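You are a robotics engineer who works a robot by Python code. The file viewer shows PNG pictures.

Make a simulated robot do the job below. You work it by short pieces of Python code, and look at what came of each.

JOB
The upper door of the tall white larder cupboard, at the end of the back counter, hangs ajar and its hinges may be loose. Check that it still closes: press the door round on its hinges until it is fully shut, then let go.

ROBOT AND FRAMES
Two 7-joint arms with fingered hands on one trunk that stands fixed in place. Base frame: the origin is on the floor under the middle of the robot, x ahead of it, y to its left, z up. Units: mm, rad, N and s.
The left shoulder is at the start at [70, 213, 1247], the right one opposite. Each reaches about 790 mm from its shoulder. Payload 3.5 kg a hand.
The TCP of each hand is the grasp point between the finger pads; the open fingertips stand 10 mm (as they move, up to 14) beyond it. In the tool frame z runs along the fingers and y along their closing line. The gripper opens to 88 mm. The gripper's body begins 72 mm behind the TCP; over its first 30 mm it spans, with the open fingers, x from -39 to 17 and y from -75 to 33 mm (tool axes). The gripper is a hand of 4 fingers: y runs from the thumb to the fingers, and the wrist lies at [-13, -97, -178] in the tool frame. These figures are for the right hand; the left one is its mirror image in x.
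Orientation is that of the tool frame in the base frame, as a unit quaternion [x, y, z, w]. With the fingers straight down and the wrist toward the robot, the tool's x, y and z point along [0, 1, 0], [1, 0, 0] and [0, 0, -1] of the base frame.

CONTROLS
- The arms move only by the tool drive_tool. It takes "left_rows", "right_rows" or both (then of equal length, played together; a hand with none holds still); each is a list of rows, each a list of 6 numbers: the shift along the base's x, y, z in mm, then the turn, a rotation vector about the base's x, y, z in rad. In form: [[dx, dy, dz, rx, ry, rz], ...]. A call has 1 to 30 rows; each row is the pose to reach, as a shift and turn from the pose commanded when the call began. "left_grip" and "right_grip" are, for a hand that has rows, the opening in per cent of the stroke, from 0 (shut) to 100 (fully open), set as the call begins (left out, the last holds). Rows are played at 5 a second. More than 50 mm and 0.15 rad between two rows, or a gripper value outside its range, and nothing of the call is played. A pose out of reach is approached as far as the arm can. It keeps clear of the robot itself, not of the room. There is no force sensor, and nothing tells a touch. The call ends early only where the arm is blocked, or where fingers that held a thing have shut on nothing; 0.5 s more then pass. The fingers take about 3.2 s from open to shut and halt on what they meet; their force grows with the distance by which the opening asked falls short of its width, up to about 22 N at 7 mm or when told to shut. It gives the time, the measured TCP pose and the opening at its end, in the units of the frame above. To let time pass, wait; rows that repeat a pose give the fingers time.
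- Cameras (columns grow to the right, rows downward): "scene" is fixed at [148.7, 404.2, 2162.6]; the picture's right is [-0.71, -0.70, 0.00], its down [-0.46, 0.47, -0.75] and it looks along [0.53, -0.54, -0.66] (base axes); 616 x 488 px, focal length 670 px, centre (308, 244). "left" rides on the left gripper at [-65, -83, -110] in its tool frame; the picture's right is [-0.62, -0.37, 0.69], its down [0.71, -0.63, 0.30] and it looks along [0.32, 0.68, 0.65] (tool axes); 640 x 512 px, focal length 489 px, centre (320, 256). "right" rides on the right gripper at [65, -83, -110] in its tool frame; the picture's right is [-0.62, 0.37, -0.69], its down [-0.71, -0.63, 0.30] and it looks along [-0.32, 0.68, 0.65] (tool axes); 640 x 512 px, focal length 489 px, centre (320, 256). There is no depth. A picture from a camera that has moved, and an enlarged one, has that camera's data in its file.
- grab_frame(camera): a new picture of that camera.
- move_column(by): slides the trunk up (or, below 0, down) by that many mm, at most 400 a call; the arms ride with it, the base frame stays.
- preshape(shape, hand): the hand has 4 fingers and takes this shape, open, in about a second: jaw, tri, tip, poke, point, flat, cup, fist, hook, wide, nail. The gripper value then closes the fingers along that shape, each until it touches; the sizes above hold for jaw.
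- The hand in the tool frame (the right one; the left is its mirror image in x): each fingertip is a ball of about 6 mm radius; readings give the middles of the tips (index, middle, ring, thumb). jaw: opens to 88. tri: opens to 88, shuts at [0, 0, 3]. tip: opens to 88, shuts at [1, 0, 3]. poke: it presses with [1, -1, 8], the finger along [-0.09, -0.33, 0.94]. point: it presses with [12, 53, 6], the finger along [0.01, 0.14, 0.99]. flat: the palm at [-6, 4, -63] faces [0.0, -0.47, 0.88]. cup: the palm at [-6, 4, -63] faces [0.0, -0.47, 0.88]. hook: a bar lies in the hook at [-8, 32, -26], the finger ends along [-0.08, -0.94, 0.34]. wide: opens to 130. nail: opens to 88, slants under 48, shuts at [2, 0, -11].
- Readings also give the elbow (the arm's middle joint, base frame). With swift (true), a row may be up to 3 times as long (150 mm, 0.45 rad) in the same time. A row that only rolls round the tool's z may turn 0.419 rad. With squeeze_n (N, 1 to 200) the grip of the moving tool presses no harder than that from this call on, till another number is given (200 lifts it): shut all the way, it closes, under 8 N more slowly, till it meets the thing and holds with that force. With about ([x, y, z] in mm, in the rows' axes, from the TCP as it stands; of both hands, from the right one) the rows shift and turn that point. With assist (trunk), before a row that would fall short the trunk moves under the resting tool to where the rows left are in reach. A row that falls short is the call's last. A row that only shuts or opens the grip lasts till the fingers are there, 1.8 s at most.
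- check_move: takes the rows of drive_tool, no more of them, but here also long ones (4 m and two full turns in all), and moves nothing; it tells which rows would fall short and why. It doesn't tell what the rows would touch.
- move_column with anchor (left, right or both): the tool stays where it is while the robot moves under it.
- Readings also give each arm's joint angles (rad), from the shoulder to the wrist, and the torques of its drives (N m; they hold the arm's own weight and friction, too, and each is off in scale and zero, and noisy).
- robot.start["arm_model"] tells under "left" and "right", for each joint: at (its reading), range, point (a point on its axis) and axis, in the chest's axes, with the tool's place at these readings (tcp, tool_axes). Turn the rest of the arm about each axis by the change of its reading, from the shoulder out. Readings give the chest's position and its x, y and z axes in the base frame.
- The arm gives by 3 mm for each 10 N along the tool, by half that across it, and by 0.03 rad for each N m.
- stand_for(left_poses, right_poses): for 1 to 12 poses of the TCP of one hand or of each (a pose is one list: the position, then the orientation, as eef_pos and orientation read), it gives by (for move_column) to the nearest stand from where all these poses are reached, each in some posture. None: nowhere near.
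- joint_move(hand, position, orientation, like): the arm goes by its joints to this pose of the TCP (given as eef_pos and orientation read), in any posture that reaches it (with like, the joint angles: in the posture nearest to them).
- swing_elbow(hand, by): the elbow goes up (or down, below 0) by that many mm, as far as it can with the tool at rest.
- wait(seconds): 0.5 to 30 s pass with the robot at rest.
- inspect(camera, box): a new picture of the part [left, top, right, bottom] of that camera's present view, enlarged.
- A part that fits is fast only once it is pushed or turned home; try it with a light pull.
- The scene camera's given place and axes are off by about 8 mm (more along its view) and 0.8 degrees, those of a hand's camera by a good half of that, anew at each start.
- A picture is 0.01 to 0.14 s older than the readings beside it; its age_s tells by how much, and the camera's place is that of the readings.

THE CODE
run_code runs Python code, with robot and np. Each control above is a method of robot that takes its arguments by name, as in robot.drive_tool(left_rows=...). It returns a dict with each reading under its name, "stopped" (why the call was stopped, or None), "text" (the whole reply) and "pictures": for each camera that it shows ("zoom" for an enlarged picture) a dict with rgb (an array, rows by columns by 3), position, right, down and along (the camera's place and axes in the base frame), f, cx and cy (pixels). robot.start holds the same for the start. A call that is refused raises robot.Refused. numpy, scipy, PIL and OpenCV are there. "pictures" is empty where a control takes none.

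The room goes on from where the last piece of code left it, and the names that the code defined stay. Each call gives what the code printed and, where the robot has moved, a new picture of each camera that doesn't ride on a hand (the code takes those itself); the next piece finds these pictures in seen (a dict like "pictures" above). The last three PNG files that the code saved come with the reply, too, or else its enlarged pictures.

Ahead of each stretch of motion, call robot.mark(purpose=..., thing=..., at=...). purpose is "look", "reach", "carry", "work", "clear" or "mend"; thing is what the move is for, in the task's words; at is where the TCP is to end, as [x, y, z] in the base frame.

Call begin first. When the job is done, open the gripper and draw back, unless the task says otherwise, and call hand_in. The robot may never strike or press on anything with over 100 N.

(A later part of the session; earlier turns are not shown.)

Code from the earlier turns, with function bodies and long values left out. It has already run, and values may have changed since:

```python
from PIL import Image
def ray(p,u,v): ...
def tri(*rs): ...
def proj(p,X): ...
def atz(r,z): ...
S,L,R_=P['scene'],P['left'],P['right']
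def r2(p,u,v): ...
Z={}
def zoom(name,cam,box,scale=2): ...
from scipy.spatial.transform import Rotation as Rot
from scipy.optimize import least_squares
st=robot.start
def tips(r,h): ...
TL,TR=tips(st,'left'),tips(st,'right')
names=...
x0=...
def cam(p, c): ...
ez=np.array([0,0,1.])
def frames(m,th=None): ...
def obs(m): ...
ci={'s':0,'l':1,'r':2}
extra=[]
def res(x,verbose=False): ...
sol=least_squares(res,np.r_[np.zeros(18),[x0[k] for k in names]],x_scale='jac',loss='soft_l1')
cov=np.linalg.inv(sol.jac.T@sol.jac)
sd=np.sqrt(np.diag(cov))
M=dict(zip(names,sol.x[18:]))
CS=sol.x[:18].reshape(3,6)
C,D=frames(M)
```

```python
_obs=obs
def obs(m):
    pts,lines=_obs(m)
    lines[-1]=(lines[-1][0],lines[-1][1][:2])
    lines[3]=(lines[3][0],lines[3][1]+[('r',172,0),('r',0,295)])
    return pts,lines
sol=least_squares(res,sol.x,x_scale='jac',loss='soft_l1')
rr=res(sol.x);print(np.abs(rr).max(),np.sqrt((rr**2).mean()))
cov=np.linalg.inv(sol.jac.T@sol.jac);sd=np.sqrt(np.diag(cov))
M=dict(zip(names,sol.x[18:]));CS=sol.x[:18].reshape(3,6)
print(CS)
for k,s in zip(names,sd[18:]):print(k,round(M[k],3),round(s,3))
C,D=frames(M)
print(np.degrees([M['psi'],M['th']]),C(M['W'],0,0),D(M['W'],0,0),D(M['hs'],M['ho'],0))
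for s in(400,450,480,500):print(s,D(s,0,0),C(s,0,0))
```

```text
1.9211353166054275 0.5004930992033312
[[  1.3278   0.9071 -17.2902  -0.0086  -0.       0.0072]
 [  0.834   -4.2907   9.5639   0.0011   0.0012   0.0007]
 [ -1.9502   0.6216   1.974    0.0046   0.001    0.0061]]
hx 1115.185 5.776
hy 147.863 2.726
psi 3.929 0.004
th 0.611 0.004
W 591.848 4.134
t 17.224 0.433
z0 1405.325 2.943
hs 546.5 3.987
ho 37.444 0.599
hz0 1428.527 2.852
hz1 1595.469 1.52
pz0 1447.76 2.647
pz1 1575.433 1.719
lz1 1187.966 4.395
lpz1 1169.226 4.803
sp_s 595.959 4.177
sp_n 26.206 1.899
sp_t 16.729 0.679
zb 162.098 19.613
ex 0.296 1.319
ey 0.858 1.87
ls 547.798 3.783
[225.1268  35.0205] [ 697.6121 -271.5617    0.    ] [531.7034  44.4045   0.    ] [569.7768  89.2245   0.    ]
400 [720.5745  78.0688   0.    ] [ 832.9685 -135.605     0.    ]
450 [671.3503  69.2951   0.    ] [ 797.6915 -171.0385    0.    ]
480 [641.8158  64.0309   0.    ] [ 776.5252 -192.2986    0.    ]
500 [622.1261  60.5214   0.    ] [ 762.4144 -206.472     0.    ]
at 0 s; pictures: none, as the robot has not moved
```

```python
np.set_printoptions(precision=3,suppress=True)
AM=st['arm_model']
def fk(q,h='left',chest=None):
    a=AM[h];Rm=np.eye(3);t=np.zeros(3);pts=[]
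    for i in range(7):
        p=np.array(a['point'][i]);ax=np.array(a['axis'][i]);ax=ax/np.linalg.norm(ax)
        pts.append(Rm@p+t)
        Ri=Rot.from_rotvec(ax*(q[i]-a['at'][i])).as_matrix()
        t=t+Rm@(p-Ri@p);Rm=Rm@Ri
    ch=np.array(st['chest position']) if chest is None else np.array(chest);CA=np.array(st['chest axes']).T
    return ch+CA@(Rm@np.array(a['tcp'])+t),CA@Rm@np.array(a['tool_axes']).T,[ch+CA@p for p in pts]
print(fk(st['left_joint angles'])[0])
def ik(pos,Rm,q0,h='left',chest=None):
    lo,hi=np.array(AM[h]['range']).T
    def f(q):
        p,R2,_=fk(q,h,chest)
        return np.r_[p-pos,300*Rot.from_matrix(R2@Rm.T).as_rotvec(),0.5*(q-q0)]
    s=least_squares(f,np.clip(q0,lo+1e-3,hi-1e-3),bounds=(lo,hi));return s.x,np.linalg.norm(s.fun[:6])
ft=np.array([0,.882,.471]);pt=np.array([0,-.471,.882]);xt=np.array([1.,0,0])
def orient(yaw,pitch,roll=0):
    # fingers' yaw and pitch (deg); roll 0 = thumb up, palm to the right
    B=np.array([[0,0,-1],[1,0,0],[0,-1,0]],float).T@np.array([xt,ft,pt])
    return Rot.from_euler('ZYX',[yaw,-pitch,roll],degrees=True)*Rot.from_matrix(B)
tipT=np.array([9,89,-16.])
p0=np.array(st['left_eef_pos']);R0=Rot.from_quat(st['left_orientation'])
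def row(p,Rr,p0,R0):return list(map(float,np.r_[p-p0,(Rr*R0.inv()).as_rotvec()]))
for yaw in(-22,-28,-34,-40):
  for up in (0,30):
    Rr=orient(yaw,10);p=C(570,0,1445)-Rr.apply(tipT)
    q,e=ik(p,Rr.as_matrix(),np.array([1.5,-.3,0,.4,0,0,0]),chest=np.array(st['chest position'])+[0,0,up])
    print(yaw,up,p,q,round(e,1))
  Ra=orient(-25,10);pa=D(570,40,1445)-Ra.apply(tipT)
  print(robot.check_move(left_rows=[row(pa,Ra,p0,R0),row(p,Rr,p0,R0)])['text'])
  print(robot.stand_for(left_poses=[list(map(float,np.r_[p,Rr.as_quat()]))])['text'])
```

```text
[ 381.746  130.289 1606.335]
-22 0 [ 625.783 -281.269 1441.539] [ 2.095 -0.324  1.04   0.671 -0.07   0.131  0.76 ] 0.0
-22 30 [ 625.783 -281.269 1441.539] [ 2.058 -0.293  1.037  0.763 -0.107  0.211  0.716] 0.0
left hand would fall short: row 1, 2 (row 1: joint 1, 5 at its end (1 is at the shoulder); short by 139.0 mm and 1.204 rad; another posture of the arm reaches the last pose; with assist the robot looks for a place from which the rows are in reach)
left fingertips at the last pose, as now bent (base frame): [[672.0, -277.0, 1454.0], [675.0, -279.0, 1440.0], [677.0, -276.0, 1426.0], [575.0, -287.0, 1433.0]]
by: None
-28 0 [ 623.628 -272.011 1441.539] [ 2.064 -0.292  1.006  0.638 -0.196  0.016  0.771] 0.0
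-28 30 [ 623.628 -272.011 1441.539] [ 2.033 -0.261  0.996  0.732 -0.232  0.093  0.728] 0.0
left hand would fall short: row 1, 2 (row 1: joint 1, 5 at its end (1 is at the shoulder); short by 139.0 mm and 1.204 rad; another posture of the arm reaches the last pose; with assist the robot looks for a place from which the rows are in reach)
left fingertips at the last pose, as now bent (base frame): [[670.0, -272.0, 1454.0], [673.0, -275.0, 1440.0], [675.0, -273.0, 1426.0], [573.0, -273.0, 1433.0]]
by: None
-34 0 [ 622.452 -262.579 1441.539] [ 2.004 -0.294  0.984  0.516 -0.317 -0.142  0.794] 0.0
-34 30 [ 622.452 -262.579 1441.539] [ 1.984 -0.255  0.965  0.633 -0.352 -0.056  0.754] 0.0
left hand would fall short: row 1, 2 (row 1: joint 1, 5 at its end (1 is at the shoulder); short by 139.0 mm and 1.204 rad; another posture of the arm reaches the last pose; with assist the robot looks for a place from which the rows are in reach)
left fingertips at the last pose, as now bent (base frame): [[668.0, -268.0, 1454.0], [671.0, -270.0, 1440.0], [674.0, -269.0, 1426.0], [572.0, -258.0, 1433.0]]
by: None
-40 0 [ 622.269 -253.076 1441.539] [ 1.875 -0.358  1.27   0.25  -0.257 -0.462  0.542] 0.0
-40 30 [ 622.269 -253.076 1441.539] [ 1.882 -0.296  1.005  0.407 -0.442 -0.287  0.755] 0.0
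left hand would fall short: row 1, 2 (row 1: joint 1, 5 at its end (1 is at the shoulder); short by 139.0 mm and 1.204 rad; another posture of the arm reaches the last pose; with assist the robot looks for a place from which the rows are in reach)
left fingertips at the last pose, as now bent (base frame): [[667.0, -263.0, 1454.0], [670.0, -266.0, 1440.0], [672.0, -265.0, 1426.0], [572.0, -244.0, 1433.0]]
by: None
at 0 s; pictures: scene
```

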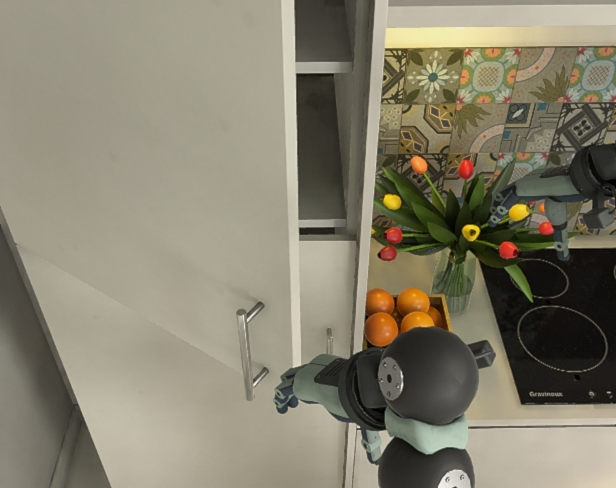

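```python
r=robot.check_move(left_rows=[[0,0,-10,0,0,0]]);print(r)
def ikc(pos,Rm,q0,h='left',chest=None,w=1.0):
    lo,hi=np.array(AM[h]['range']).T
    def f(q):
        p,R2,_=fk(q,h,chest)
        mg=np.minimum(q-lo,hi-q)
        return np.r_[p-pos,300*Rot.from_matrix(R2@Rm.T).as_rotvec(),w*(q-q0),4*np.maximum(0,.4-mg)]
    s=least_squares(f,np.clip(q0,lo+1e-3,hi-1e-3),bounds=(lo,hi));return s.x,np.linalg.norm(s.fun[:6])
for roll in(0,30,60):
  print('roll',roll)
  q=np.array([2.06,-.29,1.0,.64,-.2,0,.77])
  for th in(0,5,10,15,20,25,30,35,40):
    _,Dd=frames(M,np.radians(th))
    Rr=orient(-28-th*.3,15,roll);p=Dd(570,0,1445)-Rr.apply(tipT)
    q,e=ikc(p,Rr.as_matrix(),q)
    pts=fk(q)[2]
    print(th,p.round(),q.round(2),round(e,1),'elb',pts[3].round(),'wr',pts[5].round())
print(orient(0,0,90).as_matrix())
```

```text
{'stopped': None, 'text': 'every row is in reach\nleft fingertips at the last pose, as now bent (base frame): [[433.0, 125.0, 1593.0], [434.0, 139.0, 1592.0], [434.0, 153.0, 1595.0], [334.0, 130.0, 1594.0]]', 'every row is in reach': '', 'left fingertips at the last pose, as now bent (base frame)': [[433.0, 125.0, 1593.0], [434.0, 139.0, 1592.0], [434.0, 153.0, 1595.0], [334.0, 130.0, 1594.0]], 'pictures': {}}
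roll 0
0 [ 624. -272. 1435.] [ 1.95 -0.27  1.2   0.64 -0.22  0.04  0.49] 0.0 elb [ 331.  109. 1341.] wr [ 535.  -99. 1379.]
5 [ 590. -233. 1435.] [ 2.04 -0.01  1.21  1.11 -0.25  0.21  0.44] 0.0 elb [ 336.  182. 1373.] wr [ 505.  -58. 1379.]
10 [ 559. -192. 1435.] [ 2.1   0.17  1.2   1.4  -0.28  0.28  0.41] 0.0 elb [ 329.  238. 1388.] wr [ 479.  -14. 1379.]
15 [ 532. -147. 1435.] [ 2.15  0.35  1.18  1.61 -0.31  0.29  0.38] 0.0 elb [ 315.  288. 1395.] wr [ 457.   33. 1379.]
20 [ 509. -101. 1435.] [ 2.19  0.52  1.16  1.78 -0.33  0.25  0.35] 0.0 elb [ 296.  336. 1395.] wr [ 438.   81. 1379.]
25 [ 489.  -52. 1435.] [ 2.23  0.69  1.13  1.91 -0.34  0.17  0.33] 0.0 elb [ 271.  380. 1387.] wr [ 423.  131. 1379.]
30 [ 474.   -3. 1435.] [ 2.26  0.85  1.1   1.98 -0.34  0.05  0.32] 0.0 elb [ 242.  419. 1373.] wr [ 413.  183. 1379.]
35 [ 463.   48. 1435.] [ 2.3   1.02  1.07  2.01 -0.33 -0.1   0.31] 0.0 elb [ 211.  451. 1355.] wr [ 407.  235. 1379.]
40 [ 456.  100. 1435.] [ 2.32  1.15  1.05  1.99 -0.31 -0.29  0.32] 0.0 elb [ 183.  473. 1334.] wr [ 405.  288. 1379.]
roll 30
0 [ 632. -273. 1407.] [ 2.09 -0.29  1.07  0.65 -0.01 -0.03  0.23] 0.0 elb [ 315.  103. 1372.] wr [ 526. -100. 1406.]
5 [ 598. -234. 1407.] [ 2.19 -0.04  1.14  1.11 -0.01  0.14  0.17] 0.0 elb [ 316.  175. 1407.] wr [ 496.  -59. 1406.]
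10 [ 567. -193. 1407.] [ 2.26  0.14  1.13  1.4  -0.04  0.21  0.15] 0.0 elb [ 306.  230. 1425.] wr [ 470.  -15. 1406.]
15 [ 540. -149. 1407.] [ 2.31  0.32  1.12  1.62 -0.07  0.23  0.12] 0.0 elb [ 291.  280. 1433.] wr [ 447.   32. 1406.]
20 [ 517. -103. 1407.] [ 2.36  0.49  1.09  1.78 -0.09  0.2   0.08] 0.0 elb [ 271.  329. 1432.] wr [ 429.   80. 1406.]
25 [ 497.  -54. 1407.] [ 2.4   0.66  1.06  1.9  -0.11  0.13  0.03] 0.0 elb [ 248.  374. 1422.] wr [ 414.  131. 1406.]
30 [ 482.   -5. 1407.] [ 2.44  0.83  1.02  1.98 -0.11  0.01 -0.02] 0.0 elb [ 221.  414. 1405.] wr [ 404.  182. 1406.]
35 [ 471.   46. 1407.] [ 2.48  0.99  0.99  2.01 -0.1  -0.14 -0.06] 0.0 elb [ 193.  447. 1382.] wr [ 398.  235. 1406.]
40 [ 464.   97. 1407.] [ 2.52  1.13  0.96  1.98 -0.07 -0.32 -0.1 ] 0.0 elb [ 168.  470. 1357.] wr [ 396.  289. 1406.]
roll 60
0 [ 646. -261. 1384.] [ 2.2  -0.4   0.91  0.59  0.19 -0.11 -0.03] 0.1 elb [ 293.   78. 1387.] wr [ 512. -114. 1427.]
5 [ 612. -222. 1384.] [ 2.29 -0.11  1.12  1.08  0.26  0.11 -0.16] 0.0 elb [ 297.  155. 1429.] wr [ 482.  -73. 1427.]
10 [ 581. -181. 1384.] [ 2.36  0.08  1.13  1.38  0.24  0.19 -0.16] 0.0 elb [ 286.  211. 1450.] wr [ 455.  -28. 1427.]
15 [ 554. -138. 1384.] [ 2.42  0.25  1.12  1.61  0.22  0.22 -0.18] 0.0 elb [ 271.  263. 1459.] wr [ 433.   19. 1427.]
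20 [ 531.  -92. 1384.] [ 2.47  0.43  1.1   1.78  0.19  0.21 -0.22] 0.0 elb [ 253.  312. 1458.] wr [ 414.   68. 1427.]
25 [ 512.  -44. 1384.] [ 2.52  0.6   1.07  1.91  0.17  0.16 -0.28] 0.0 elb [ 231.  360. 1448.] wr [ 399.  119. 1427.]
30 [ 497.    5. 1384.] [ 2.56  0.78  1.04  1.99  0.16  0.06 -0.36] 0.0 elb [ 207.  403. 1429.] wr [ 388.  171. 1427.]
35 [ 486.   56. 1384.] [ 2.57  0.96  1.04  2.03  0.19 -0.07 -0.45] 0.0 elb [ 184.  440. 1400.] wr [ 381.  224. 1427.]
40 [ 480.  107. 1384.] [ 2.57  1.12  1.06  2.01  0.24 -0.23 -0.55] 0.0 elb [ 163.  467. 1368.] wr [ 379.  278. 1427.]
[[ 0.     0.882  0.471]
 [ 1.     0.    -0.   ]
 [-0.     0.471 -0.882]]
at 0 s; pictures: scene
```

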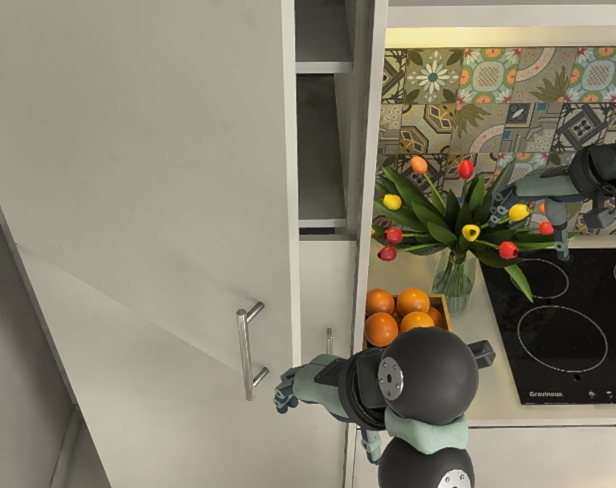

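```python
q0=np.array(st['left_joint angles'])
off=p0-fk(q0)[0]
def pose(th,o=0,s=570,z=1445,y0=-30,k=.5,pitch=10,roll=0):
    _,Dd=frames(M,np.radians(th))
    Rr=orient(y0-th*k,pitch,roll);return Dd(s,o,z)-Rr.apply(tipT),Rr
for y0,pitch in((-26,10),(-30,10),(-34,10),(-30,5),(-30,15)):
    pa,Ra=pose(35,35,s=590,y0=y0,pitch=pitch)
    qa,e=ikc(pa,Ra.as_matrix(),np.array([2.2,1.1,1.0,2,-.3,-.3,.3]))
    rows=[]
    for t in np.linspace(0,1,15)[1:]:
        p,Rm,pts=fk(q0+(qa-q0)*t);p=p+off*(1-t);Rr=Rot.from_matrix(Rm)
        rows.append(row(p,Rr,p0,R0))
        if (y0,pitch)==(-30,10):print(round(t,2),p.round(),'tip',(p+Rr.apply(tipT)).round(),'wr',pts[5].round(),'el',pts[3].round())
    for th in(35,30,25,20,15,10,5,0):rows.append(row(*pose(th,y0=y0,pitch=pitch),p0,R0))
    for o in(-4,-8,-12,-16,-20,-24):rows.append(row(*pose(0,o,y0=y0,pitch=pitch),p0,R0))
    print(y0,pitch,qa,robot.check_move(left_rows=rows)['text'])
```

```text
-26 10 [ 2.375  1.151  1.09   2.004 -0.208 -0.344  0.406] left hand would fall short: row 25, 26, 27, 28 (row 25: the arm would meet the robot's body; short by 4.0 mm and 0.0 rad; no clear posture reaches the last pose from here; with assist the robot looks for a place from which the rows are in reach)
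left fingertips at the last pose, as now bent (base frame): [[687.0, -291.0, 1454.0], [691.0, -293.0, 1440.0], [693.0, -291.0, 1426.0], [590.0, -295.0, 1433.0]]
0.07 [ 418.  133. 1581.] tip [ 508.  137. 1591.] wr [ 330.  175. 1762.] el [ 161.  221. 1529.]
0.14 [ 445.  133. 1555.] tip [ 535.  132. 1560.] wr [ 371.  203. 1733.] el [ 173.  244. 1523.]
0.21 [ 466.  130. 1530.] tip [ 556.  123. 1531.] wr [ 405.  226. 1700.] el [ 184.  267. 1516.]
0.29 [ 481.  125. 1506.] tip [ 571.  113. 1505.] wr [ 433.  244. 1665.] el [ 193.  289. 1506.]
0.36 [ 491.  118. 1485.] tip [ 581.  102. 1482.] wr [ 455.  258. 1629.] el [ 201.  311. 1494.]
0.43 [ 497.  110. 1467.] tip [ 586.   91. 1464.] wr [ 469.  268. 1593.] el [ 208.  333. 1481.]
0.5 [ 498.  102. 1453.] tip [ 586.   80. 1450.] wr [ 478.  275. 1558.] el [ 212.  353. 1466.]
0.57 [ 496.   95. 1443.] tip [ 584.   72. 1440.] wr [ 481.  280. 1526.] el [ 215.  373. 1450.]
0.64 [ 491.   89. 1437.] tip [ 579.   65. 1435.] wr [ 479.  283. 1497.] el [ 215.  393. 1433.]
0.71 [ 484.   85. 1434.] tip [ 572.   62. 1433.] wr [ 472.  285. 1472.] el [ 214.  411. 1415.]
0.79 [ 475.   84. 1433.] tip [ 563.   62. 1433.] wr [ 461.  286. 1449.] el [ 210.  428. 1397.]
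0.86 [ 464.   85. 1435.] tip [ 552.   64. 1436.] wr [ 446.  287. 1430.] el [ 204.  443. 1378.]
0.93 [ 451.   88. 1438.] tip [ 540.   70. 1440.] wr [ 429.  289. 1414.] el [ 195.  457. 1359.]
1.0 [ 438.   94. 1442.] tip [ 527.   79. 1445.] wr [ 409.  290. 1400.] el [ 185.  470. 1340.]
-30 10 [ 2.338  1.135  1.094  1.939 -0.266 -0.452  0.424] left hand would fall short: row 26, 27, 28 (row 26: the arm would meet the robot's body; short by 4.0 mm and 0.0 rad; no clear posture reaches the last pose from here; with assist the robot looks for a place from which the rows are in reach)
left fingertips at the last pose, as now bent (base frame): [[686.0, -288.0, 1454.0], [689.0, -290.0, 1440.0], [692.0, -288.0, 1426.0], [589.0, -285.0, 1433.0]]
-34 10 [ 2.295  1.114  1.105  1.868 -0.327 -0.557  0.451] left hand would fall short: row 26, 27, 28 (row 26: joint 2 at its end (1 is at the shoulder); short by 6.0 mm and 0.0 rad; no clear posture reaches the last pose from here; with assist the robot looks for a place from which the rows are in reach)
left fingertips at the last pose, as now bent (base frame): [[685.0, -285.0, 1454.0], [688.0, -287.0, 1440.0], [691.0, -286.0, 1426.0], [589.0, -275.0, 1433.0]]
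-30 5 [ 2.402  1.122  1.098  1.908 -0.167 -0.507  0.486] left hand would fall short: row 25, 26, 27, 28 (row 25: the arm would meet the robot's body; short by 4.0 mm and 0.0 rad; no clear posture reaches the last pose from here; with assist the robot looks for a place from which the rows are in reach)
left fingertips at the last pose, as now bent (base frame): [[687.0, -288.0, 1456.0], [689.0, -290.0, 1442.0], [690.0, -288.0, 1428.0], [589.0, -285.0, 1443.0]]
-30 15 [ 2.269  1.137  1.088  1.959 -0.373 -0.407  0.357] left hand would fall short: row 26, 27, 28 (row 26: the arm would meet the robot's body; short by 5.0 mm and 0.0 rad; no clear posture reaches the last pose from here; with assist the robot looks for a place from which the rows are in reach)
left fingertips at the last pose, as now bent (base frame): [[686.0, -288.0, 1451.0], [690.0, -290.0, 1438.0], [693.0, -289.0, 1424.0], [591.0, -286.0, 1423.0]]
at 0 s; pictures: scene
```

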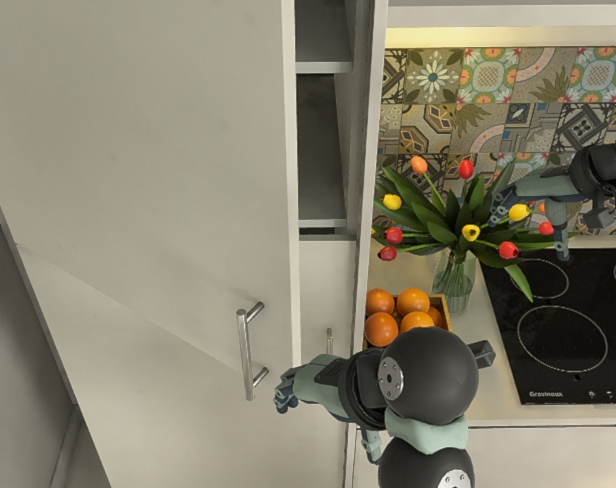

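```python
from scipy.spatial.transform import Slerp
Hd=D(M['hs'],M['ho'],0)
pa,Ra=pose(35,32,s=598,y0=-31,k=.4,pitch=10)
T0=p0+R0.apply(tipT);T1=pa+Ra.apply(tipT)
print(T0,T1,(Ra*R0.inv()).as_rotvec(),(Ra*R0.inv()).magnitude())
sl=Slerp([0,1],Rot.concatenate([R0,Ra]))
for ctrl in([500,110,1533],[510,130,1500],[520,150,1480],[530,180,1480],[560,220,1480]):
  for g in(1,1.3):
    rows=[];dm=1e9
    for t in np.linspace(0,1,15)[1:]:
        T=(1-t)**2*T0+2*t*(1-t)*np.array(ctrl)+t*t*T1;Rr=sl(t**g);p=T-Rr.apply(tipT)
        dm=min(dm,np.linalg.norm((T-Hd)[:2]))
        rows.append(row(p,Rr,p0,R0))
    for th in(35,30,25,20,15,10,5,0):rows.append(row(*pose(th,y0=-31,k=.4),p0,R0))
    for o in(-4,-8,-12,-16):rows.append(row(*pose(0,o,y0=-31,k=.4),p0,R0))
    print(ctrl,g,round(dm),robot.check_move(left_rows=rows)['text'].split('\n')[0])
```

```text
[ 474.174  138.697 1621.474] [ 520.058   74.615 1445.   ] [-1.657  0.119 -0.348] 1.6975870667373039
[500, 110, 1533] 1 52 left hand would fall short: row 6, 7, 8, 9, 10, 11, 12, 13, 14, 15, 16, 17, 18, 19, 22 (row 6: joint 1, 5 at its end (1 is at the shoulder); short by 13.0 mm and 0.122 rad; no clear posture reaches the last pose from here; with assist the robot looks for a place from which the rows are in reach)
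[500, 110, 1533] 1.3 52 left hand would fall short: row 6, 7, 8, 9, 10, 11, 12, 13, 14, 15, 16, 17, 18, 19, 22 (row 6: joint 1, 5 at its end (1 is at the shoulder); short by 6.0 mm and 0.052 rad; no clear posture reaches the last pose from here; with assist the robot looks for a place from which the rows are in reach)
[510, 130, 1500] 1 52 left hand would fall short: row 5, 6, 7, 8, 9, 10, 11, 12, 13, 14, 15, 16, 17, 18, 19, 22 (row 5: joint 1, 5 at its end (1 is at the shoulder); short by 8.0 mm and 0.07 rad; no clear posture reaches the last pose from here; with assist the robot looks for a place from which the rows are in reach)
[510, 130, 1500] 1.3 52 left hand would fall short: row 6, 7, 8, 9, 10, 11, 12, 13, 14, 15, 16, 17, 18, 22 (row 6: joint 1, 5 at its end (1 is at the shoulder); short by 15.0 mm and 0.122 rad; no clear posture reaches the last pose from here; with assist the robot looks for a place from which the rows are in reach)
[520, 150, 1480] 1 50 left hand would fall short: row 5, 6, 7, 8, 9, 10, 11, 12, 13, 14, 15, 16, 17, 18, 22 (row 5: joint 1, 5 at its end (1 is at the shoulder); short by 14.0 mm and 0.105 rad; no clear posture reaches the last pose from here; with assist the robot looks for a place from which the rows are in reach)
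[520, 150, 1480] 1.3 50 left hand would fall short: row 5, 6, 7, 8, 9, 10, 11, 12, 13, 14, 15, 16, 17, 18, 22 (row 5: joint 1, 5 at its end (1 is at the shoulder); short by 8.0 mm and 0.052 rad; no clear posture reaches the last pose from here; with assist the robot looks for a place from which the rows are in reach)
[530, 180, 1480] 1 49 left hand would fall short: row 5, 6, 7, 8, 9, 10, 11, 12, 13, 14, 15, 16, 17, 18, 22 (row 5: joint 1, 5 at its end (1 is at the shoulder); short by 9.0 mm and 0.07 rad; no clear posture reaches the last pose from here; with assist the robot looks for a place from which the rows are in reach)
[530, 180, 1480] 1.3 49 left hand would fall short: row 5, 6, 7, 8, 9, 10, 11, 12, 13, 14, 15, 16, 17, 22 (row 5: joint 1, 5 at its end (1 is at the shoulder); short by 5.0 mm and 0.035 rad; no clear posture reaches the last pose from here; with assist the robot looks for a place from which the rows are in reach)
[560, 220, 1480] 1 45 left hand would fall short: row 7, 8, 9, 10, 11, 12, 13, 14, 22 (row 7: joint 1, 5 at its end (1 is at the shoulder); short by 14.0 mm and 0.122 rad; no clear posture reaches the last pose from here; with assist the robot looks for a place from which the rows are in reach)
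[560, 220, 1480] 1.3 45 left hand would fall short: row 7, 8, 9, 10, 11, 12, 13, 14, 22 (row 7: joint 1, 5 at its end (1 is at the shoulder); short by 13.0 mm and 0.122 rad; no clear posture reaches the last pose from here; with assist the robot looks for a place from which the rows are in reach)
at 0 s; pictures: scene
```

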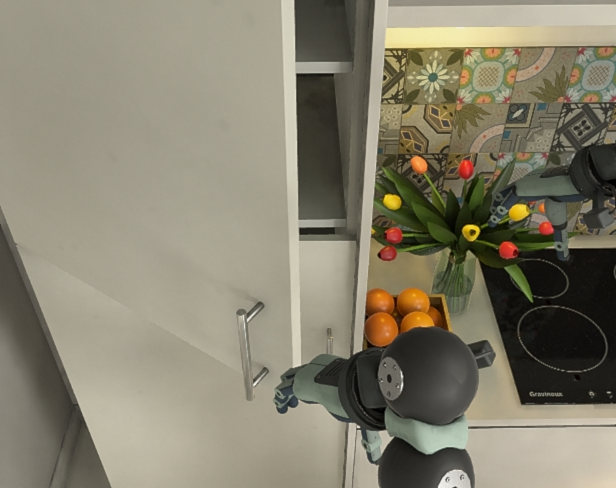

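```python
qa,e=ikc(pa,Ra.as_matrix(),np.array([2.3,1.1,1.0,2,-.3,-.3,.4]));print(qa,e)
lo,hi=np.array(AM['left']['range']).T
def plan(ctrl,T0,T1,qa,ts,q0=q0,off=off):
    out=[]
    for t in ts:
        T=(1-t)**2*T0+2*t*(1-t)*np.array(ctrl)+t*t*T1;ql=q0+(qa-q0)*t
        def f(q):
            p,Rm,_=fk(q);return np.r_[(p+off*(1-t)+Rm@tipT-T)*.1,np.array([1,1,1,1,3,1.5,3])*(q-ql)]
        q=least_squares(f,ql,bounds=(lo,hi)).x
        p,Rm,pts=fk(q);out.append((p+off*(1-t),Rot.from_matrix(Rm),q,pts))
    return out
for ctrl in([497,107,1533],[505,125,1520],[520,150,1500]):
    out=plan(ctrl,T0,T1,qa,np.linspace(0,1,17)[1:])
    rows=[row(p,Rr,p0,R0) for p,Rr,_,_ in out]
    for th in(35,30,25,20,15,10,5,0):rows.append(row(*pose(th,y0=-31,k=.4),p0,R0))
    for o in(-4,-8,-12,-16):rows.append(row(*pose(0,o,y0=-31,k=.4),p0,R0))
    print(ctrl,robot.check_move(left_rows=rows)['text'].split('\n')[0])
    if ctrl[0]==505:
        for (p,Rr,q,pts),rw in zip(out,rows):print(p.round(),(p+Rr.apply(tipT)).round(),q.round(2),np.round(rw[3:],2),pts[5].round(),pts[3].round())
```

```text
[ 2.41   1.146  1.043  2.012 -0.243 -0.36   0.421] 0.0009187640798147657
[497, 107, 1533] left hand would fall short: row 28 (row 28: the arm would meet the robot's body; short by 4.0 mm and 0.0 rad; no clear posture reaches the last pose from here; with assist the robot looks for a place from which the rows are in reach)
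[505, 125, 1520] left hand would fall short: row 28 (row 28: the arm would meet the robot's body; short by 4.0 mm and 0.0 rad; no clear posture reaches the last pose from here; with assist the robot looks for a place from which the rows are in reach)
[ 388.  135. 1598.] [ 478.  137. 1609.] [ 2.97  0.06  0.3   0.53 -0.4  -1.87  0.54] [-0.1   0.05 -0.1 ] [ 298.  175. 1778.] [ 148.  222. 1533.]
[ 391.  141. 1589.] [ 482.  135. 1597.] [ 2.97  0.17  0.4   0.63 -0.39 -1.81  0.53] [-0.22  0.09 -0.2 ] [ 315.  211. 1765.] [ 146.  251. 1531.]
[ 396.  145. 1578.] [ 485.  132. 1584.] [ 2.97  0.28  0.47  0.76 -0.38 -1.73  0.52] [-0.35  0.11 -0.29] [ 332.  243. 1746.] [ 144.  281. 1526.]
[ 400.  147. 1566.] [ 489.  130. 1572.] [ 2.97  0.38  0.52  0.89 -0.37 -1.63  0.52] [-0.46  0.13 -0.35] [ 347.  268. 1723.] [ 142.  308. 1518.]
[ 404.  147. 1554.] [ 492.  127. 1561.] [ 2.97  0.47  0.55  1.01 -0.36 -1.53  0.51] [-0.57  0.14 -0.4 ] [ 359.  286. 1697.] [ 140.  332. 1509.]
[ 407.  146. 1542.] [ 495.  123. 1549.] [ 2.97  0.54  0.56  1.13 -0.35 -1.43  0.5 ] [-0.68  0.14 -0.43] [ 369.  299. 1671.] [ 138.  353. 1500.]
[ 411.  145. 1529.] [ 498.  120. 1538.] [ 2.93  0.65  0.62  1.23 -0.34 -1.33  0.49] [-0.81  0.15 -0.48] [ 383.  315. 1638.] [ 144.  378. 1483.]
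[ 415.  143. 1517.] [ 501.  116. 1527.] [ 2.88  0.74  0.67  1.33 -0.33 -1.23  0.48] [-0.94  0.16 -0.51] [ 395.  326. 1604.] [ 150.  400. 1463.]
[ 418.  139. 1505.] [ 504.  112. 1516.] [ 2.83  0.83  0.72  1.43 -0.32 -1.13  0.48] [-1.06  0.17 -0.53] [ 404.  332. 1570.] [ 156.  419. 1443.]
[ 421.  134. 1494.] [ 507.  107. 1505.] [ 2.77  0.91  0.77  1.53 -0.31 -1.03  0.47] [-1.18  0.17 -0.53] [ 410.  333. 1537.] [ 160.  434. 1423.]
[ 423.  128. 1484.] [ 509.  102. 1494.] [ 2.71  0.98  0.82  1.62 -0.3  -0.92  0.46] [-1.29  0.17 -0.52] [ 413.  330. 1507.] [ 164.  446. 1405.]
[ 424.  121. 1474.] [ 512.   97. 1484.] [ 2.65  1.03  0.87  1.71 -0.29 -0.81  0.45] [-1.38  0.17 -0.5 ] [ 412.  324. 1479.] [ 167.  455. 1388.]
[ 426.  113. 1465.] [ 514.   92. 1474.] [ 2.58  1.08  0.91  1.79 -0.28 -0.7   0.45] [-1.47  0.16 -0.47] [ 409.  315. 1455.] [ 169.  462. 1374.]
[ 427.  104. 1457.] [ 516.   87. 1464.] [ 2.52  1.11  0.96  1.87 -0.27 -0.58  0.44] [-1.54  0.15 -0.44] [ 405.  305. 1434.] [ 171.  467. 1362.]
[ 429.   95. 1449.] [ 518.   81. 1454.] [ 2.47  1.13  1.    1.95 -0.25 -0.47  0.43] [-1.61  0.13 -0.39] [ 399.  293. 1415.] [ 173.  470. 1353.]
[ 430.   86. 1442.] [ 520.   75. 1445.] [ 2.41  1.15  1.04  2.01 -0.24 -0.36  0.42] [-1.66  0.12 -0.35] [ 392.  280. 1400.] [ 176.  472. 1345.]
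[520, 150, 1500] left hand would fall short: row 28 (row 28: the arm would meet the robot's body; short by 4.0 mm and 0.0 rad; no clear posture reaches the last pose from here; with assist the robot looks for a place from which the rows are in reach)
at 0 s; pictures: scene
```

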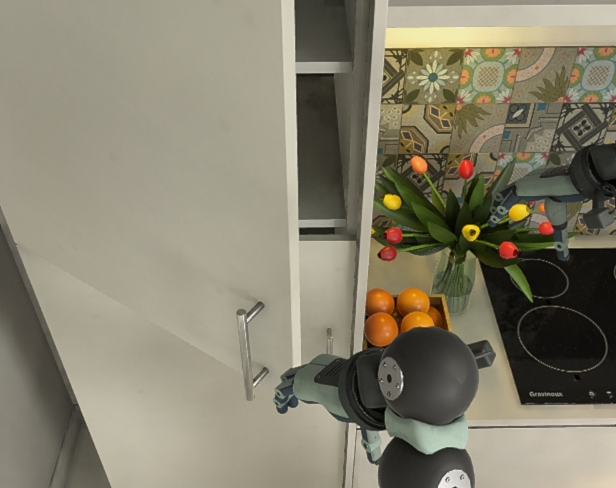

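```python
robot.mark(purpose='reach',thing='upper door of the larder cupboard',at=[float(v) for v in pa.round()])
r=robot.preshape(shape='flat',hand='left');print(r['text'])
```

```text
time_s: 0.9
left_eef_pos: [385.1, 129.6, 1605.1]
left_orientation: [0.706, 0.708, -0.001, 0.0]
left_finger_gap: 0.0
left_shape: flat
left_fingertips: [[-9.2, 79.5, -19.0], [9.2, 85.1, -11.9], [26.7, 79.7, -16.6], [-42.7, 41.9, -36.5]]
left_joint angles: [2.967, -0.028, 0.206, 0.445, -0.41, -1.908, 0.552]
left_joint torques: [6.85, 1.96, -0.47, -2.89, 0.17, 0.51, 0.14]
left_elbow: [148.7, 197.6, 1531.7]
right_eef_pos: [396.5, -251.0, 1605.4]
right_orientation: [0.707, 0.707, 0.0, -0.001]
right_finger_gap: 87.9
right_shape: jaw
right_fingertips: [[5.0, 48.9, 2.1], [-9.9, 50.2, 2.6], [-23.4, 50.1, -0.1], [0.4, -50.5, 1.2]]
right_joint angles: [2.962, 0.026, -0.129, 0.452, 0.26, -1.876, -0.354]
right_joint torques: [7.06, -0.6, 0.01, -3.74, -0.03, 0.25, 0.01]
right_elbow: [152.4, -224.3, 1532.3]
trunk travel left (down, up): [-810.0, 30.0]
chest position: [1.8, 0.1, 1247.2]
chest axes: [[1.0, 0.0, -0.0021], [0.0, 1.0, 0.0004], [0.0021, -0.0004, 1.0]]
at 1 s; pictures: scene
```

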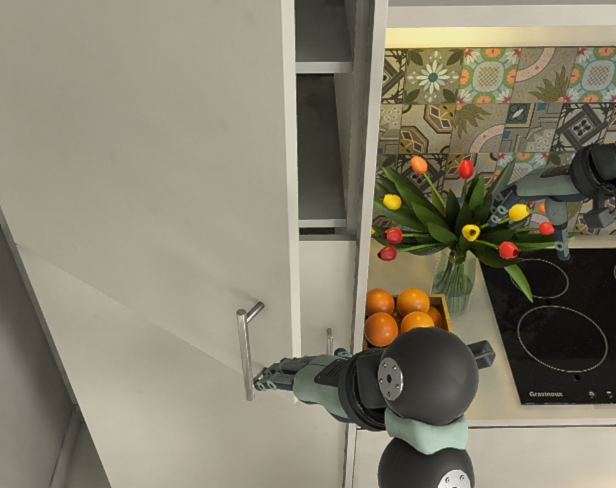

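```python
last=r
FT=np.array(r['left_fingertips']);tipT=FT[1].copy()
p0=np.array(r['left_eef_pos']);R0=Rot.from_quat(r['left_orientation']);q0=np.minimum(np.array(r['left_joint angles']),hi-1e-3)
off=p0-fk(q0)[0]
KW=dict(y0=-31,k=.4,pitch=10,z=1440)
pa,Ra=pose(35,32,s=596,**KW)
qa,e=ikc(pa,Ra.as_matrix(),np.array([2.3,1.1,1.0,2,-.3,-.3,.4]))
T0=p0+R0.apply(tipT);T1=pa+Ra.apply(tipT)
w=np.array([.5,.85]+[1]*13+[.85,.6,.3]);ts=np.cumsum(w)/w.sum()
out=plan([500,122,1520],T0,T1,qa,ts,q0=q0,off=off)
rowsA=[row(p,Rr,p0,R0) for p,Rr,_,_ in out]
def steps(rows):
    a=np.vstack([np.zeros(6),rows]);Rs=Rot.from_rotvec(a[:,3:])
    return np.linalg.norm(np.diff(a[:,:3],axis=0),axis=1).max(),(Rs[1:]*Rs[:-1].inv()).magnitude().max(),np.linalg.norm(np.diff(a[:,3:],axis=0),axis=1).max()
print(steps(rowsA))
print('min dist to handle axis',min(np.linalg.norm((p+Rr.apply(FT)-Hd)[:,:2],axis=1).min() for p,Rr,_,_ in out))
rows=list(rowsA)
for th in(35,28,21,14,7,0):rows.append(row(*pose(th,6,**KW),p0,R0))
for o in(0,-4,-8,-12,-16):rows.append(row(*pose(0,o,**KW),p0,R0))
print(len(rows),robot.check_move(left_rows=rows)['text'])
g=robot.grab_frame(camera='left');Image.fromarray(g['pictures']['left']['rgb']).save('l1.png')
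```

```text
(np.float64(13.099417565120572), np.float64(0.1625179198868008), np.float64(0.1625213981006499))
min dist to handle axis 49.83354601242348
29 left hand would fall short: row 29 (row 29: the arm would meet the robot's body; short by 4.0 mm and 0.0 rad; no clear posture reaches the last pose from here; with assist the robot looks for a place from which the rows are in reach)
left fingertips at the last pose, as now bent (base frame): [[715.0, -259.0, 1457.0], [723.0, -267.0, 1440.0], [720.0, -263.0, 1421.0], [675.0, -235.0, 1482.0]]
at 1 s; pictures: scene, l1.png
```

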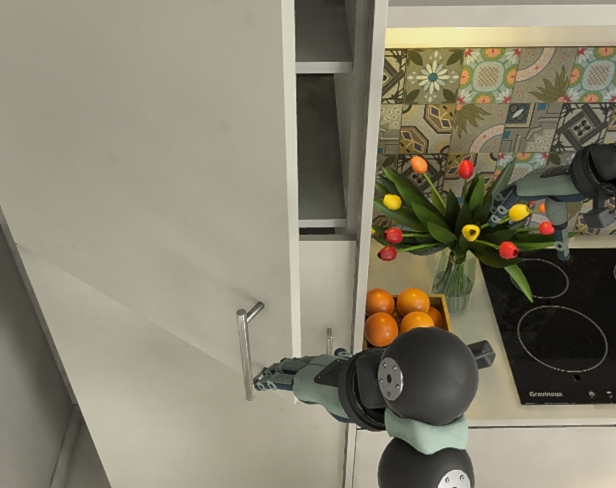

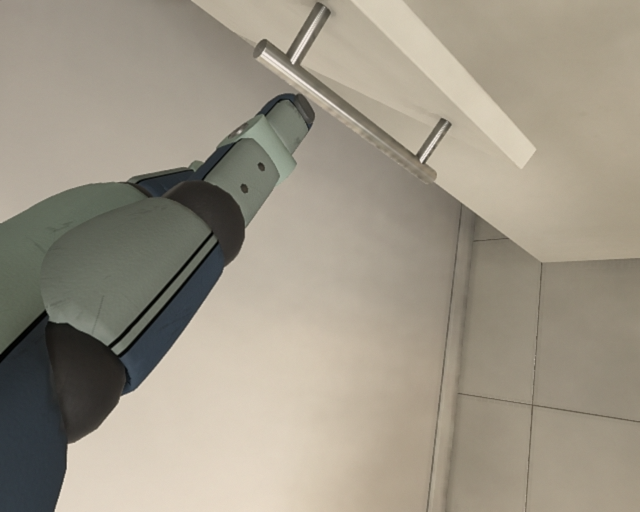

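```python
w=np.array([.5,.85]+[1]*16+[.9,.7,.35]);ts=np.cumsum(w)/w.sum()
out=plan([500,122,1520],T0,T1,qa,ts,q0=q0,off=off)
rowsA=[row(p,Rr,p0,R0) for p,Rr,_,_ in out]
print(steps(rowsA))
c=robot.check_move(left_rows=rowsA);print(c['text'])
assert c['text'].startswith('every') and steps(rowsA)[1]<.148
robot.mark(purpose='reach',thing='upper door of the larder cupboard',at=[float(v) for v in pa.round()])
r=robot.drive_tool(left_rows=rowsA);last=r;print(r['text'])
cmd=(pa,Ra)
def grab(name,c):
    p=robot.grab_frame(camera=c)['pictures'][c];Z[name]=p
    im=Image.fromarray(p['rgb']);im.resize((im.width*2,im.height*2),Image.LANCZOS).save(name+'.png');return p
grab('lB','left');zoom('sE','scene',[170,280,370,440])
print(pa,Ra.as_quat(),tips(r,'left'))
```

```text
(np.float64(10.92467991260916), np.float64(0.13696933731286245), np.float64(0.13697070691395824))
every row is in reach
left fingertips at the last pose, as now bent (base frame): [[515.0, 85.0, 1457.0], [521.0, 76.0, 1440.0], [519.0, 80.0, 1421.0], [482.0, 118.0, 1482.0]]
time_s: 6.2
left_eef_pos: [435.5, 89.0, 1435.9]
left_orientation: [0.576, 0.358, -0.554, 0.483]
left_finger_gap: 0.0
left_shape: flat
left_fingertips: [[-8.3, 78.4, -16.9], [8.8, 88.6, -15.8], [26.9, 81.7, -19.6], [-33.9, 47.7, -39.5]]
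left_joint angles: [2.751, 0.967, 0.483, 1.998, -0.621, -0.321, 0.529]
left_joint torques: [9.56, -7.82, 3.34, -2.84, -0.92, 0.5, 0.01]
left_elbow: [160.6, 448.1, 1401.3]
right_eef_pos: [396.7, -248.7, 1605.4]
right_orientation: [0.707, 0.707, 0.0, -0.001]
right_finger_gap: 87.9
right_shape: jaw
right_fingertips: [[5.0, 48.9, 2.1], [-9.9, 50.2, 2.6], [-23.4, 50.1, -0.1], [0.4, -50.5, 1.2]]
right_joint angles: [2.964, 0.026, -0.129, 0.456, 0.262, -1.874, -0.356]
right_joint torques: [7.05, -0.97, 0.06, -4.03, -0.06, 0.27, 0.02]
right_elbow: [149.7, -225.0, 1533.0]
left joints allow a turn about the tool's z of: [2.094, -2.967]
trunk travel left (down, up): [-810.0, 30.0]
chest position: [2.7, 0.7, 1247.2]
chest axes: [[1.0, 0.0, -0.0022], [0.0, 1.0, -0.0007], [0.0022, 0.0007, 1.0]]
sE (488, 616, 3) {'f': 2044.7, 'cx': 423.9, 'cy': -109.8}
[ 436.759   88.699 1436.998] [ 0.575  0.359 -0.557  0.48 ] [[ 513.641   84.391 1455.233]
 [ 525.206   78.417 1440.126]
 [ 522.132   81.729 1420.91 ]
 [ 487.834  117.579 1473.703]]
at 6 s; pictures: scene, lB.png, sE.png
```

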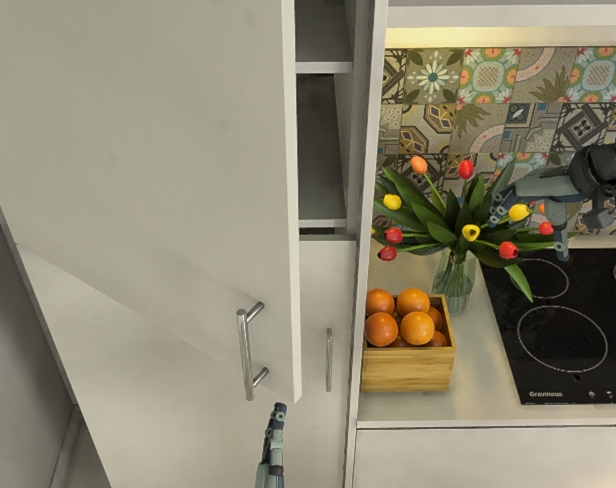

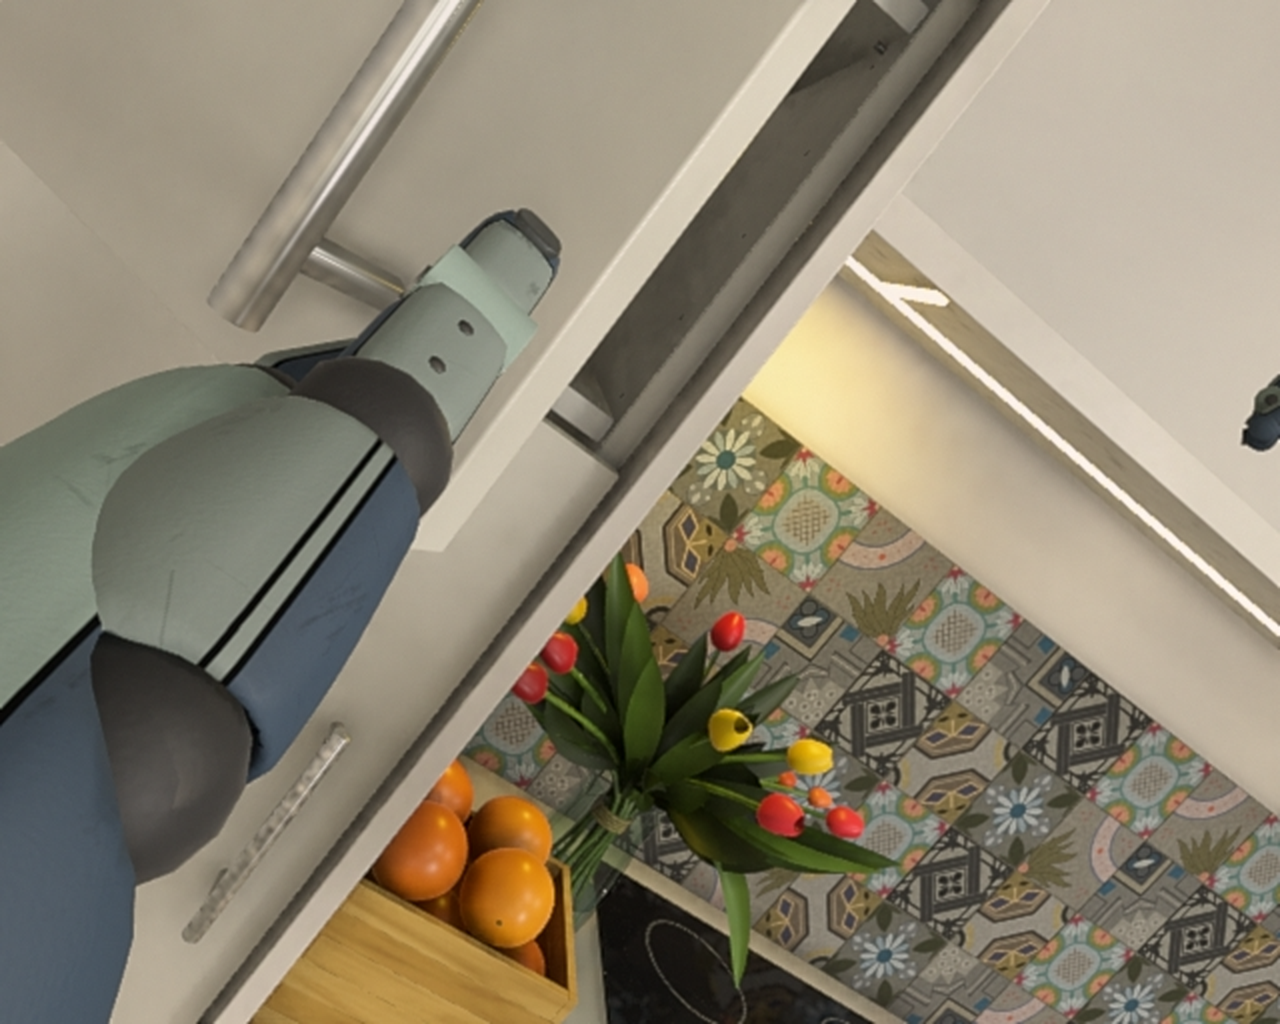

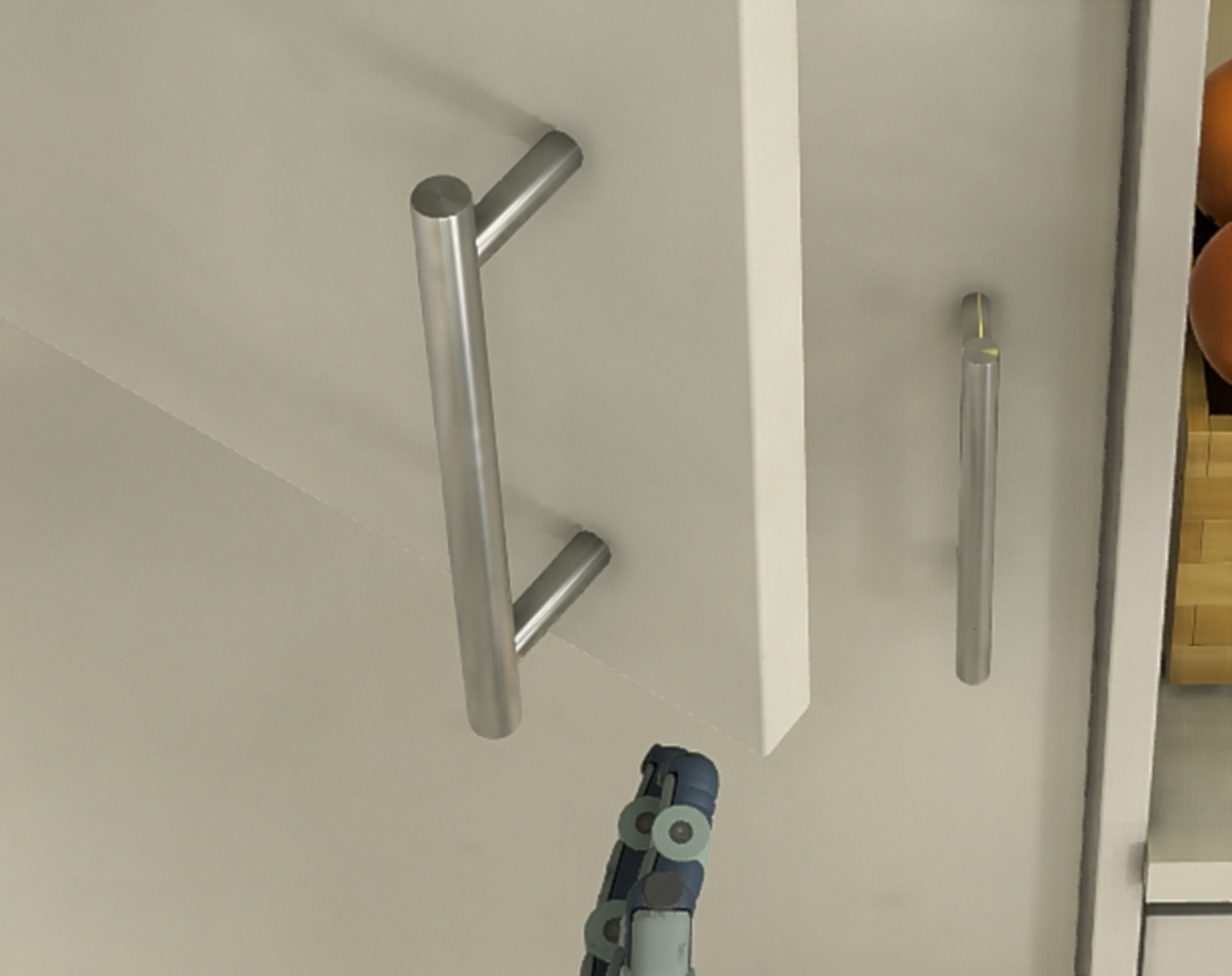

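```python
TL2=tips(last,'left')
def ex1(m):
    C,D=frames(m);W,t,z0=m['W'],m['t'],m['z0'];zl=z0-3
    lb=m['lz1']-m['hz1']+m['hz0']
    pts=[('lB',235,313,D(m['hs'],m['ho'],m['hz0']),2),('lB',619,473,C(W,0,zl),1.2),('lB',441,551,D(W,-t,z0),1.5),
         ('lB',340,731,C(m['ls'],m['ho'],m['lz1']),1.2),('lB',192,936,C(m['ls'],m['ho'],lb),1.5),
         ('sE',766,756,D(W,0,z0),.5),('sE',810,704,D(W,-t,z0),.5),('sE',973,673,C(m['ls'],m['ho'],lb),1),('sE',692,780,TL2[0],1.5)]
    lines=[((D(W,0,z0),D(W,0,z0+200)),[('lB',806,0),('lB',650,210)]),((D(W,-t,z0),D(W,-t,z0+200)),[('lB',856,0)]),
     ((D(300,0,z0),D(W,0,z0)),[('lB',0,141),('lB',200,340)]),
     ((D(m['hs'],m['ho'],1430),D(m['hs'],m['ho'],1550)),[('lB',442,0)]),
     ((C(m['sp_s'],m['sp_n'],1200),C(m['sp_s'],m['sp_n'],1500)),[('lB',1010,0),('lB',217,1023)]),
     ((C(m['sp_s']+m['sp_t'],m['sp_n'],1200),C(m['sp_s']+m['sp_t'],m['sp_n'],1500)),[('lB',1050,0),('lB',250,1023)])]
    return pts,lines
extra[:]=[ex1]
sol=least_squares(res,sol.x,x_scale='jac',loss='soft_l1')
rr=res(sol.x);print(np.abs(rr).max(),np.sqrt((rr**2).mean()))
import io,contextlib
b=io.StringIO()
with contextlib.redirect_stdout(b):res(sol.x,True)
print('\n'.join(l for l in b.getvalue().split('\n') if 'lB' in l or 'sE' in l))
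cov=np.linalg.inv(sol.jac.T@sol.jac);sd=np.sqrt(np.diag(cov))
Mold=M
M=dict(zip(names,sol.x[18:]));CS=sol.x[:18].reshape(3,6)
print(CS)
print({k:(round(float(M[k]),2),round(float(s),2)) for k,s in zip(names,sd[18:])})
C,D=frames(M)
print(np.degrees([M['psi'],M['th']]),C(M['W'],0,0),D(M['W'],0,0),D(M['hs'],M['ho'],0))
```

```text
2.1516090154719354 0.5387516879115053
lB 235 313 [-1.6  0.4]
lB 619 473 [ 1.  -0.2]
lB 441 551 [0.9 0.3]
lB 340 731 [2. 1.]
lB 192 936 [-0.3 -0.3]
sE 766 756 [-0.2  0.4]
sE 810 704 [-0.1  0.1]
sE 973 673 [-0.1 -0.1]
sE 692 780 [-0.6  0.4]
line lB 806 0 -0.1
line lB 650 210 -0.5
line lB 856 0 0.5
line lB 0 141 0.5
line lB 200 340 -0.7
line lB 442 0 -0.0
line lB 1010 0 -0.0
line lB 217 1023 0.1
line lB 1050 0 0.1
line lB 250 1023 0.4
[[  0.935   1.016 -19.364  -0.008  -0.      0.007]
 [  0.896  -3.797   9.873   0.002   0.      0.001]
 [ -2.245   0.523   1.823   0.005   0.002   0.006]]
{'hx': (1117.66, 3.9), 'hy': (148.73, 1.8), 'psi': (3.93, 0.0), 'th': (0.61, 0.0), 'W': (593.51, 2.94), 't': (17.42, 0.35), 'z0': (1404.64, 0.96), 'hs': (548.35, 2.8), 'ho': (37.56, 0.5), 'hz0': (1428.97, 1.04), 'hz1': (1595.17, 0.56), 'pz0': (1447.25, 1.35), 'pz1': (1575.07, 0.82), 'lz1': (1186.65, 1.96), 'lpz1': (1168.07, 2.57), 'sp_s': (597.85, 3.0), 'sp_n': (27.17, 1.46), 'sp_t': (16.9, 0.54), 'zb': (161.55, 10.05), 'ex': (0.37, 1.06), 'ey': (0.95, 1.83), 'ls': (548.97, 2.81)}
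[225.108  34.982] [ 698.774 -271.735    0.   ] [532.455  44.791   0.   ] [570.316  89.703   0.   ]
at 6 s; pictures: none, as the robot has not moved
```

```python
tipT=np.array(last['left_fingertips'][1])
KW=dict(y0=-31,k=.4,pitch=10,z=1440)
SC=M['hs']+23.5;th0=np.degrees(M['th'])
def incup(X,th=0):
    _,Dd=frames(M,np.radians(th));o=Dd(0,0,0);return np.array([(X-o)@(Dd(1,0,0)-o),(X-o)@(Dd(0,1,0)-o),X[...,2]]).T
s_,o_,_=incup(cmd[0]+cmd[1].apply(tipT),th0);print(s_,o_)
ps=[]
for t in(.12,.34,.58,.8,1):
    ps.append(pose(th0,o_+(7-o_)*t,s=s_+(SC-s_)*(1-(1-t)**1.6),**KW))
w=np.array([.45,.6,.75,.9]+[1]*15+[.9,.8,.65,.5,.35,.2]);ts=np.cumsum(w)/w.sum()
for t in ts:ps.append(pose(th0+(5-th0)*t,7,s=SC,**KW))
rowsB=[row(p,Rr,*cmd) for p,Rr in ps];print(len(rowsB),steps(rowsB))
test=rowsB[1::2]+[row(*pose(0,o,s=SC,**KW),*cmd) for o in(30,7,0,-4,-8)]
c=robot.check_move(left_rows=test);print(c['text'])
assert c['text'].startswith('every')
robot.mark(purpose='work',thing='upper door of the larder cupboard',at=[float(v) for v in pose(0,5,s=SC,**KW)[0].round()])
r=robot.drive_tool(left_rows=rowsB);last=r;print(r['text'])
cmd=ps[-1]
print(cmd[0],incup(tips(r,'left')),incup(tips(r,'left'),5))
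grab('lC','left');grab('rC','right');zoom('sF','scene',[260,130,420,320])
```

```text
593.6352338952782 33.49576678249801
30 (np.float64(15.057003722635296), np.float64(0.009920128685449926), np.float64(0.009920128685449926))
every row is in reach
left fingertips at the last pose, as now bent (base frame): [[705.0, -258.0, 1456.0], [719.0, -261.0, 1440.0], [715.0, -258.0, 1421.0], [673.0, -233.0, 1474.0]]
time_s: 13.2
left_eef_pos: [583.5, -222.6, 1435.7]
left_orientation: [0.533, 0.417, -0.504, 0.537]
left_finger_gap: 0.0
left_shape: flat
left_fingertips: [[-8.3, 78.4, -16.9], [8.8, 88.6, -15.8], [26.9, 81.7, -19.6], [-33.9, 47.7, -39.5]]
left_joint angles: [2.251, -0.035, 0.892, 1.157, -0.37, 0.185, 0.808]
left_joint torques: [16.15, 5.24, 2.21, -5.31, -0.79, 0.53, 0.0]
left_elbow: [310.4, 178.7, 1418.7]
right_eef_pos: [396.3, -251.2, 1604.2]
right_orientation: [0.707, 0.707, 0.001, -0.002]
right_finger_gap: 87.9
right_shape: jaw
right_fingertips: [[5.0, 48.9, 2.1], [-9.9, 50.2, 2.6], [-23.4, 50.1, -0.1], [0.4, -50.5, 1.2]]
right_joint angles: [2.969, 0.024, -0.129, 0.463, 0.264, -1.873, -0.358]
right_joint torques: [6.94, -0.92, 0.08, -4.06, -0.07, 0.27, 0.01]
right_elbow: [150.3, -223.9, 1533.7]
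left joints allow a turn about the tool's z of: [0.873, -1.222]
trunk travel left (down, up): [-810.0, 30.0]
chest position: [4.0, -1.3, 1246.1]
chest axes: [[1.0, 0.0, -0.0029], [0.0, 1.0, 0.0008], [0.0029, -0.0008, 1.0]]
[ 585.644 -222.188 1436.387] [[ 577.075   69.597 1454.368]
 [ 570.8     58.311 1439.173]
 [ 571.711   62.83  1419.979]
 [ 580.32   111.44  1473.003]] [[ 580.88    18.906 1454.368]
 [ 573.645    8.21  1439.173]
 [ 574.947   12.632 1419.979]
 [ 587.759   60.307 1473.003]]
sF (488, 616, 3) {'f': 1721.8, 'cx': 225.8, 'cy': 292.8}
at 13 s; pictures: scene, lC.png, rC.png, sF.png
```

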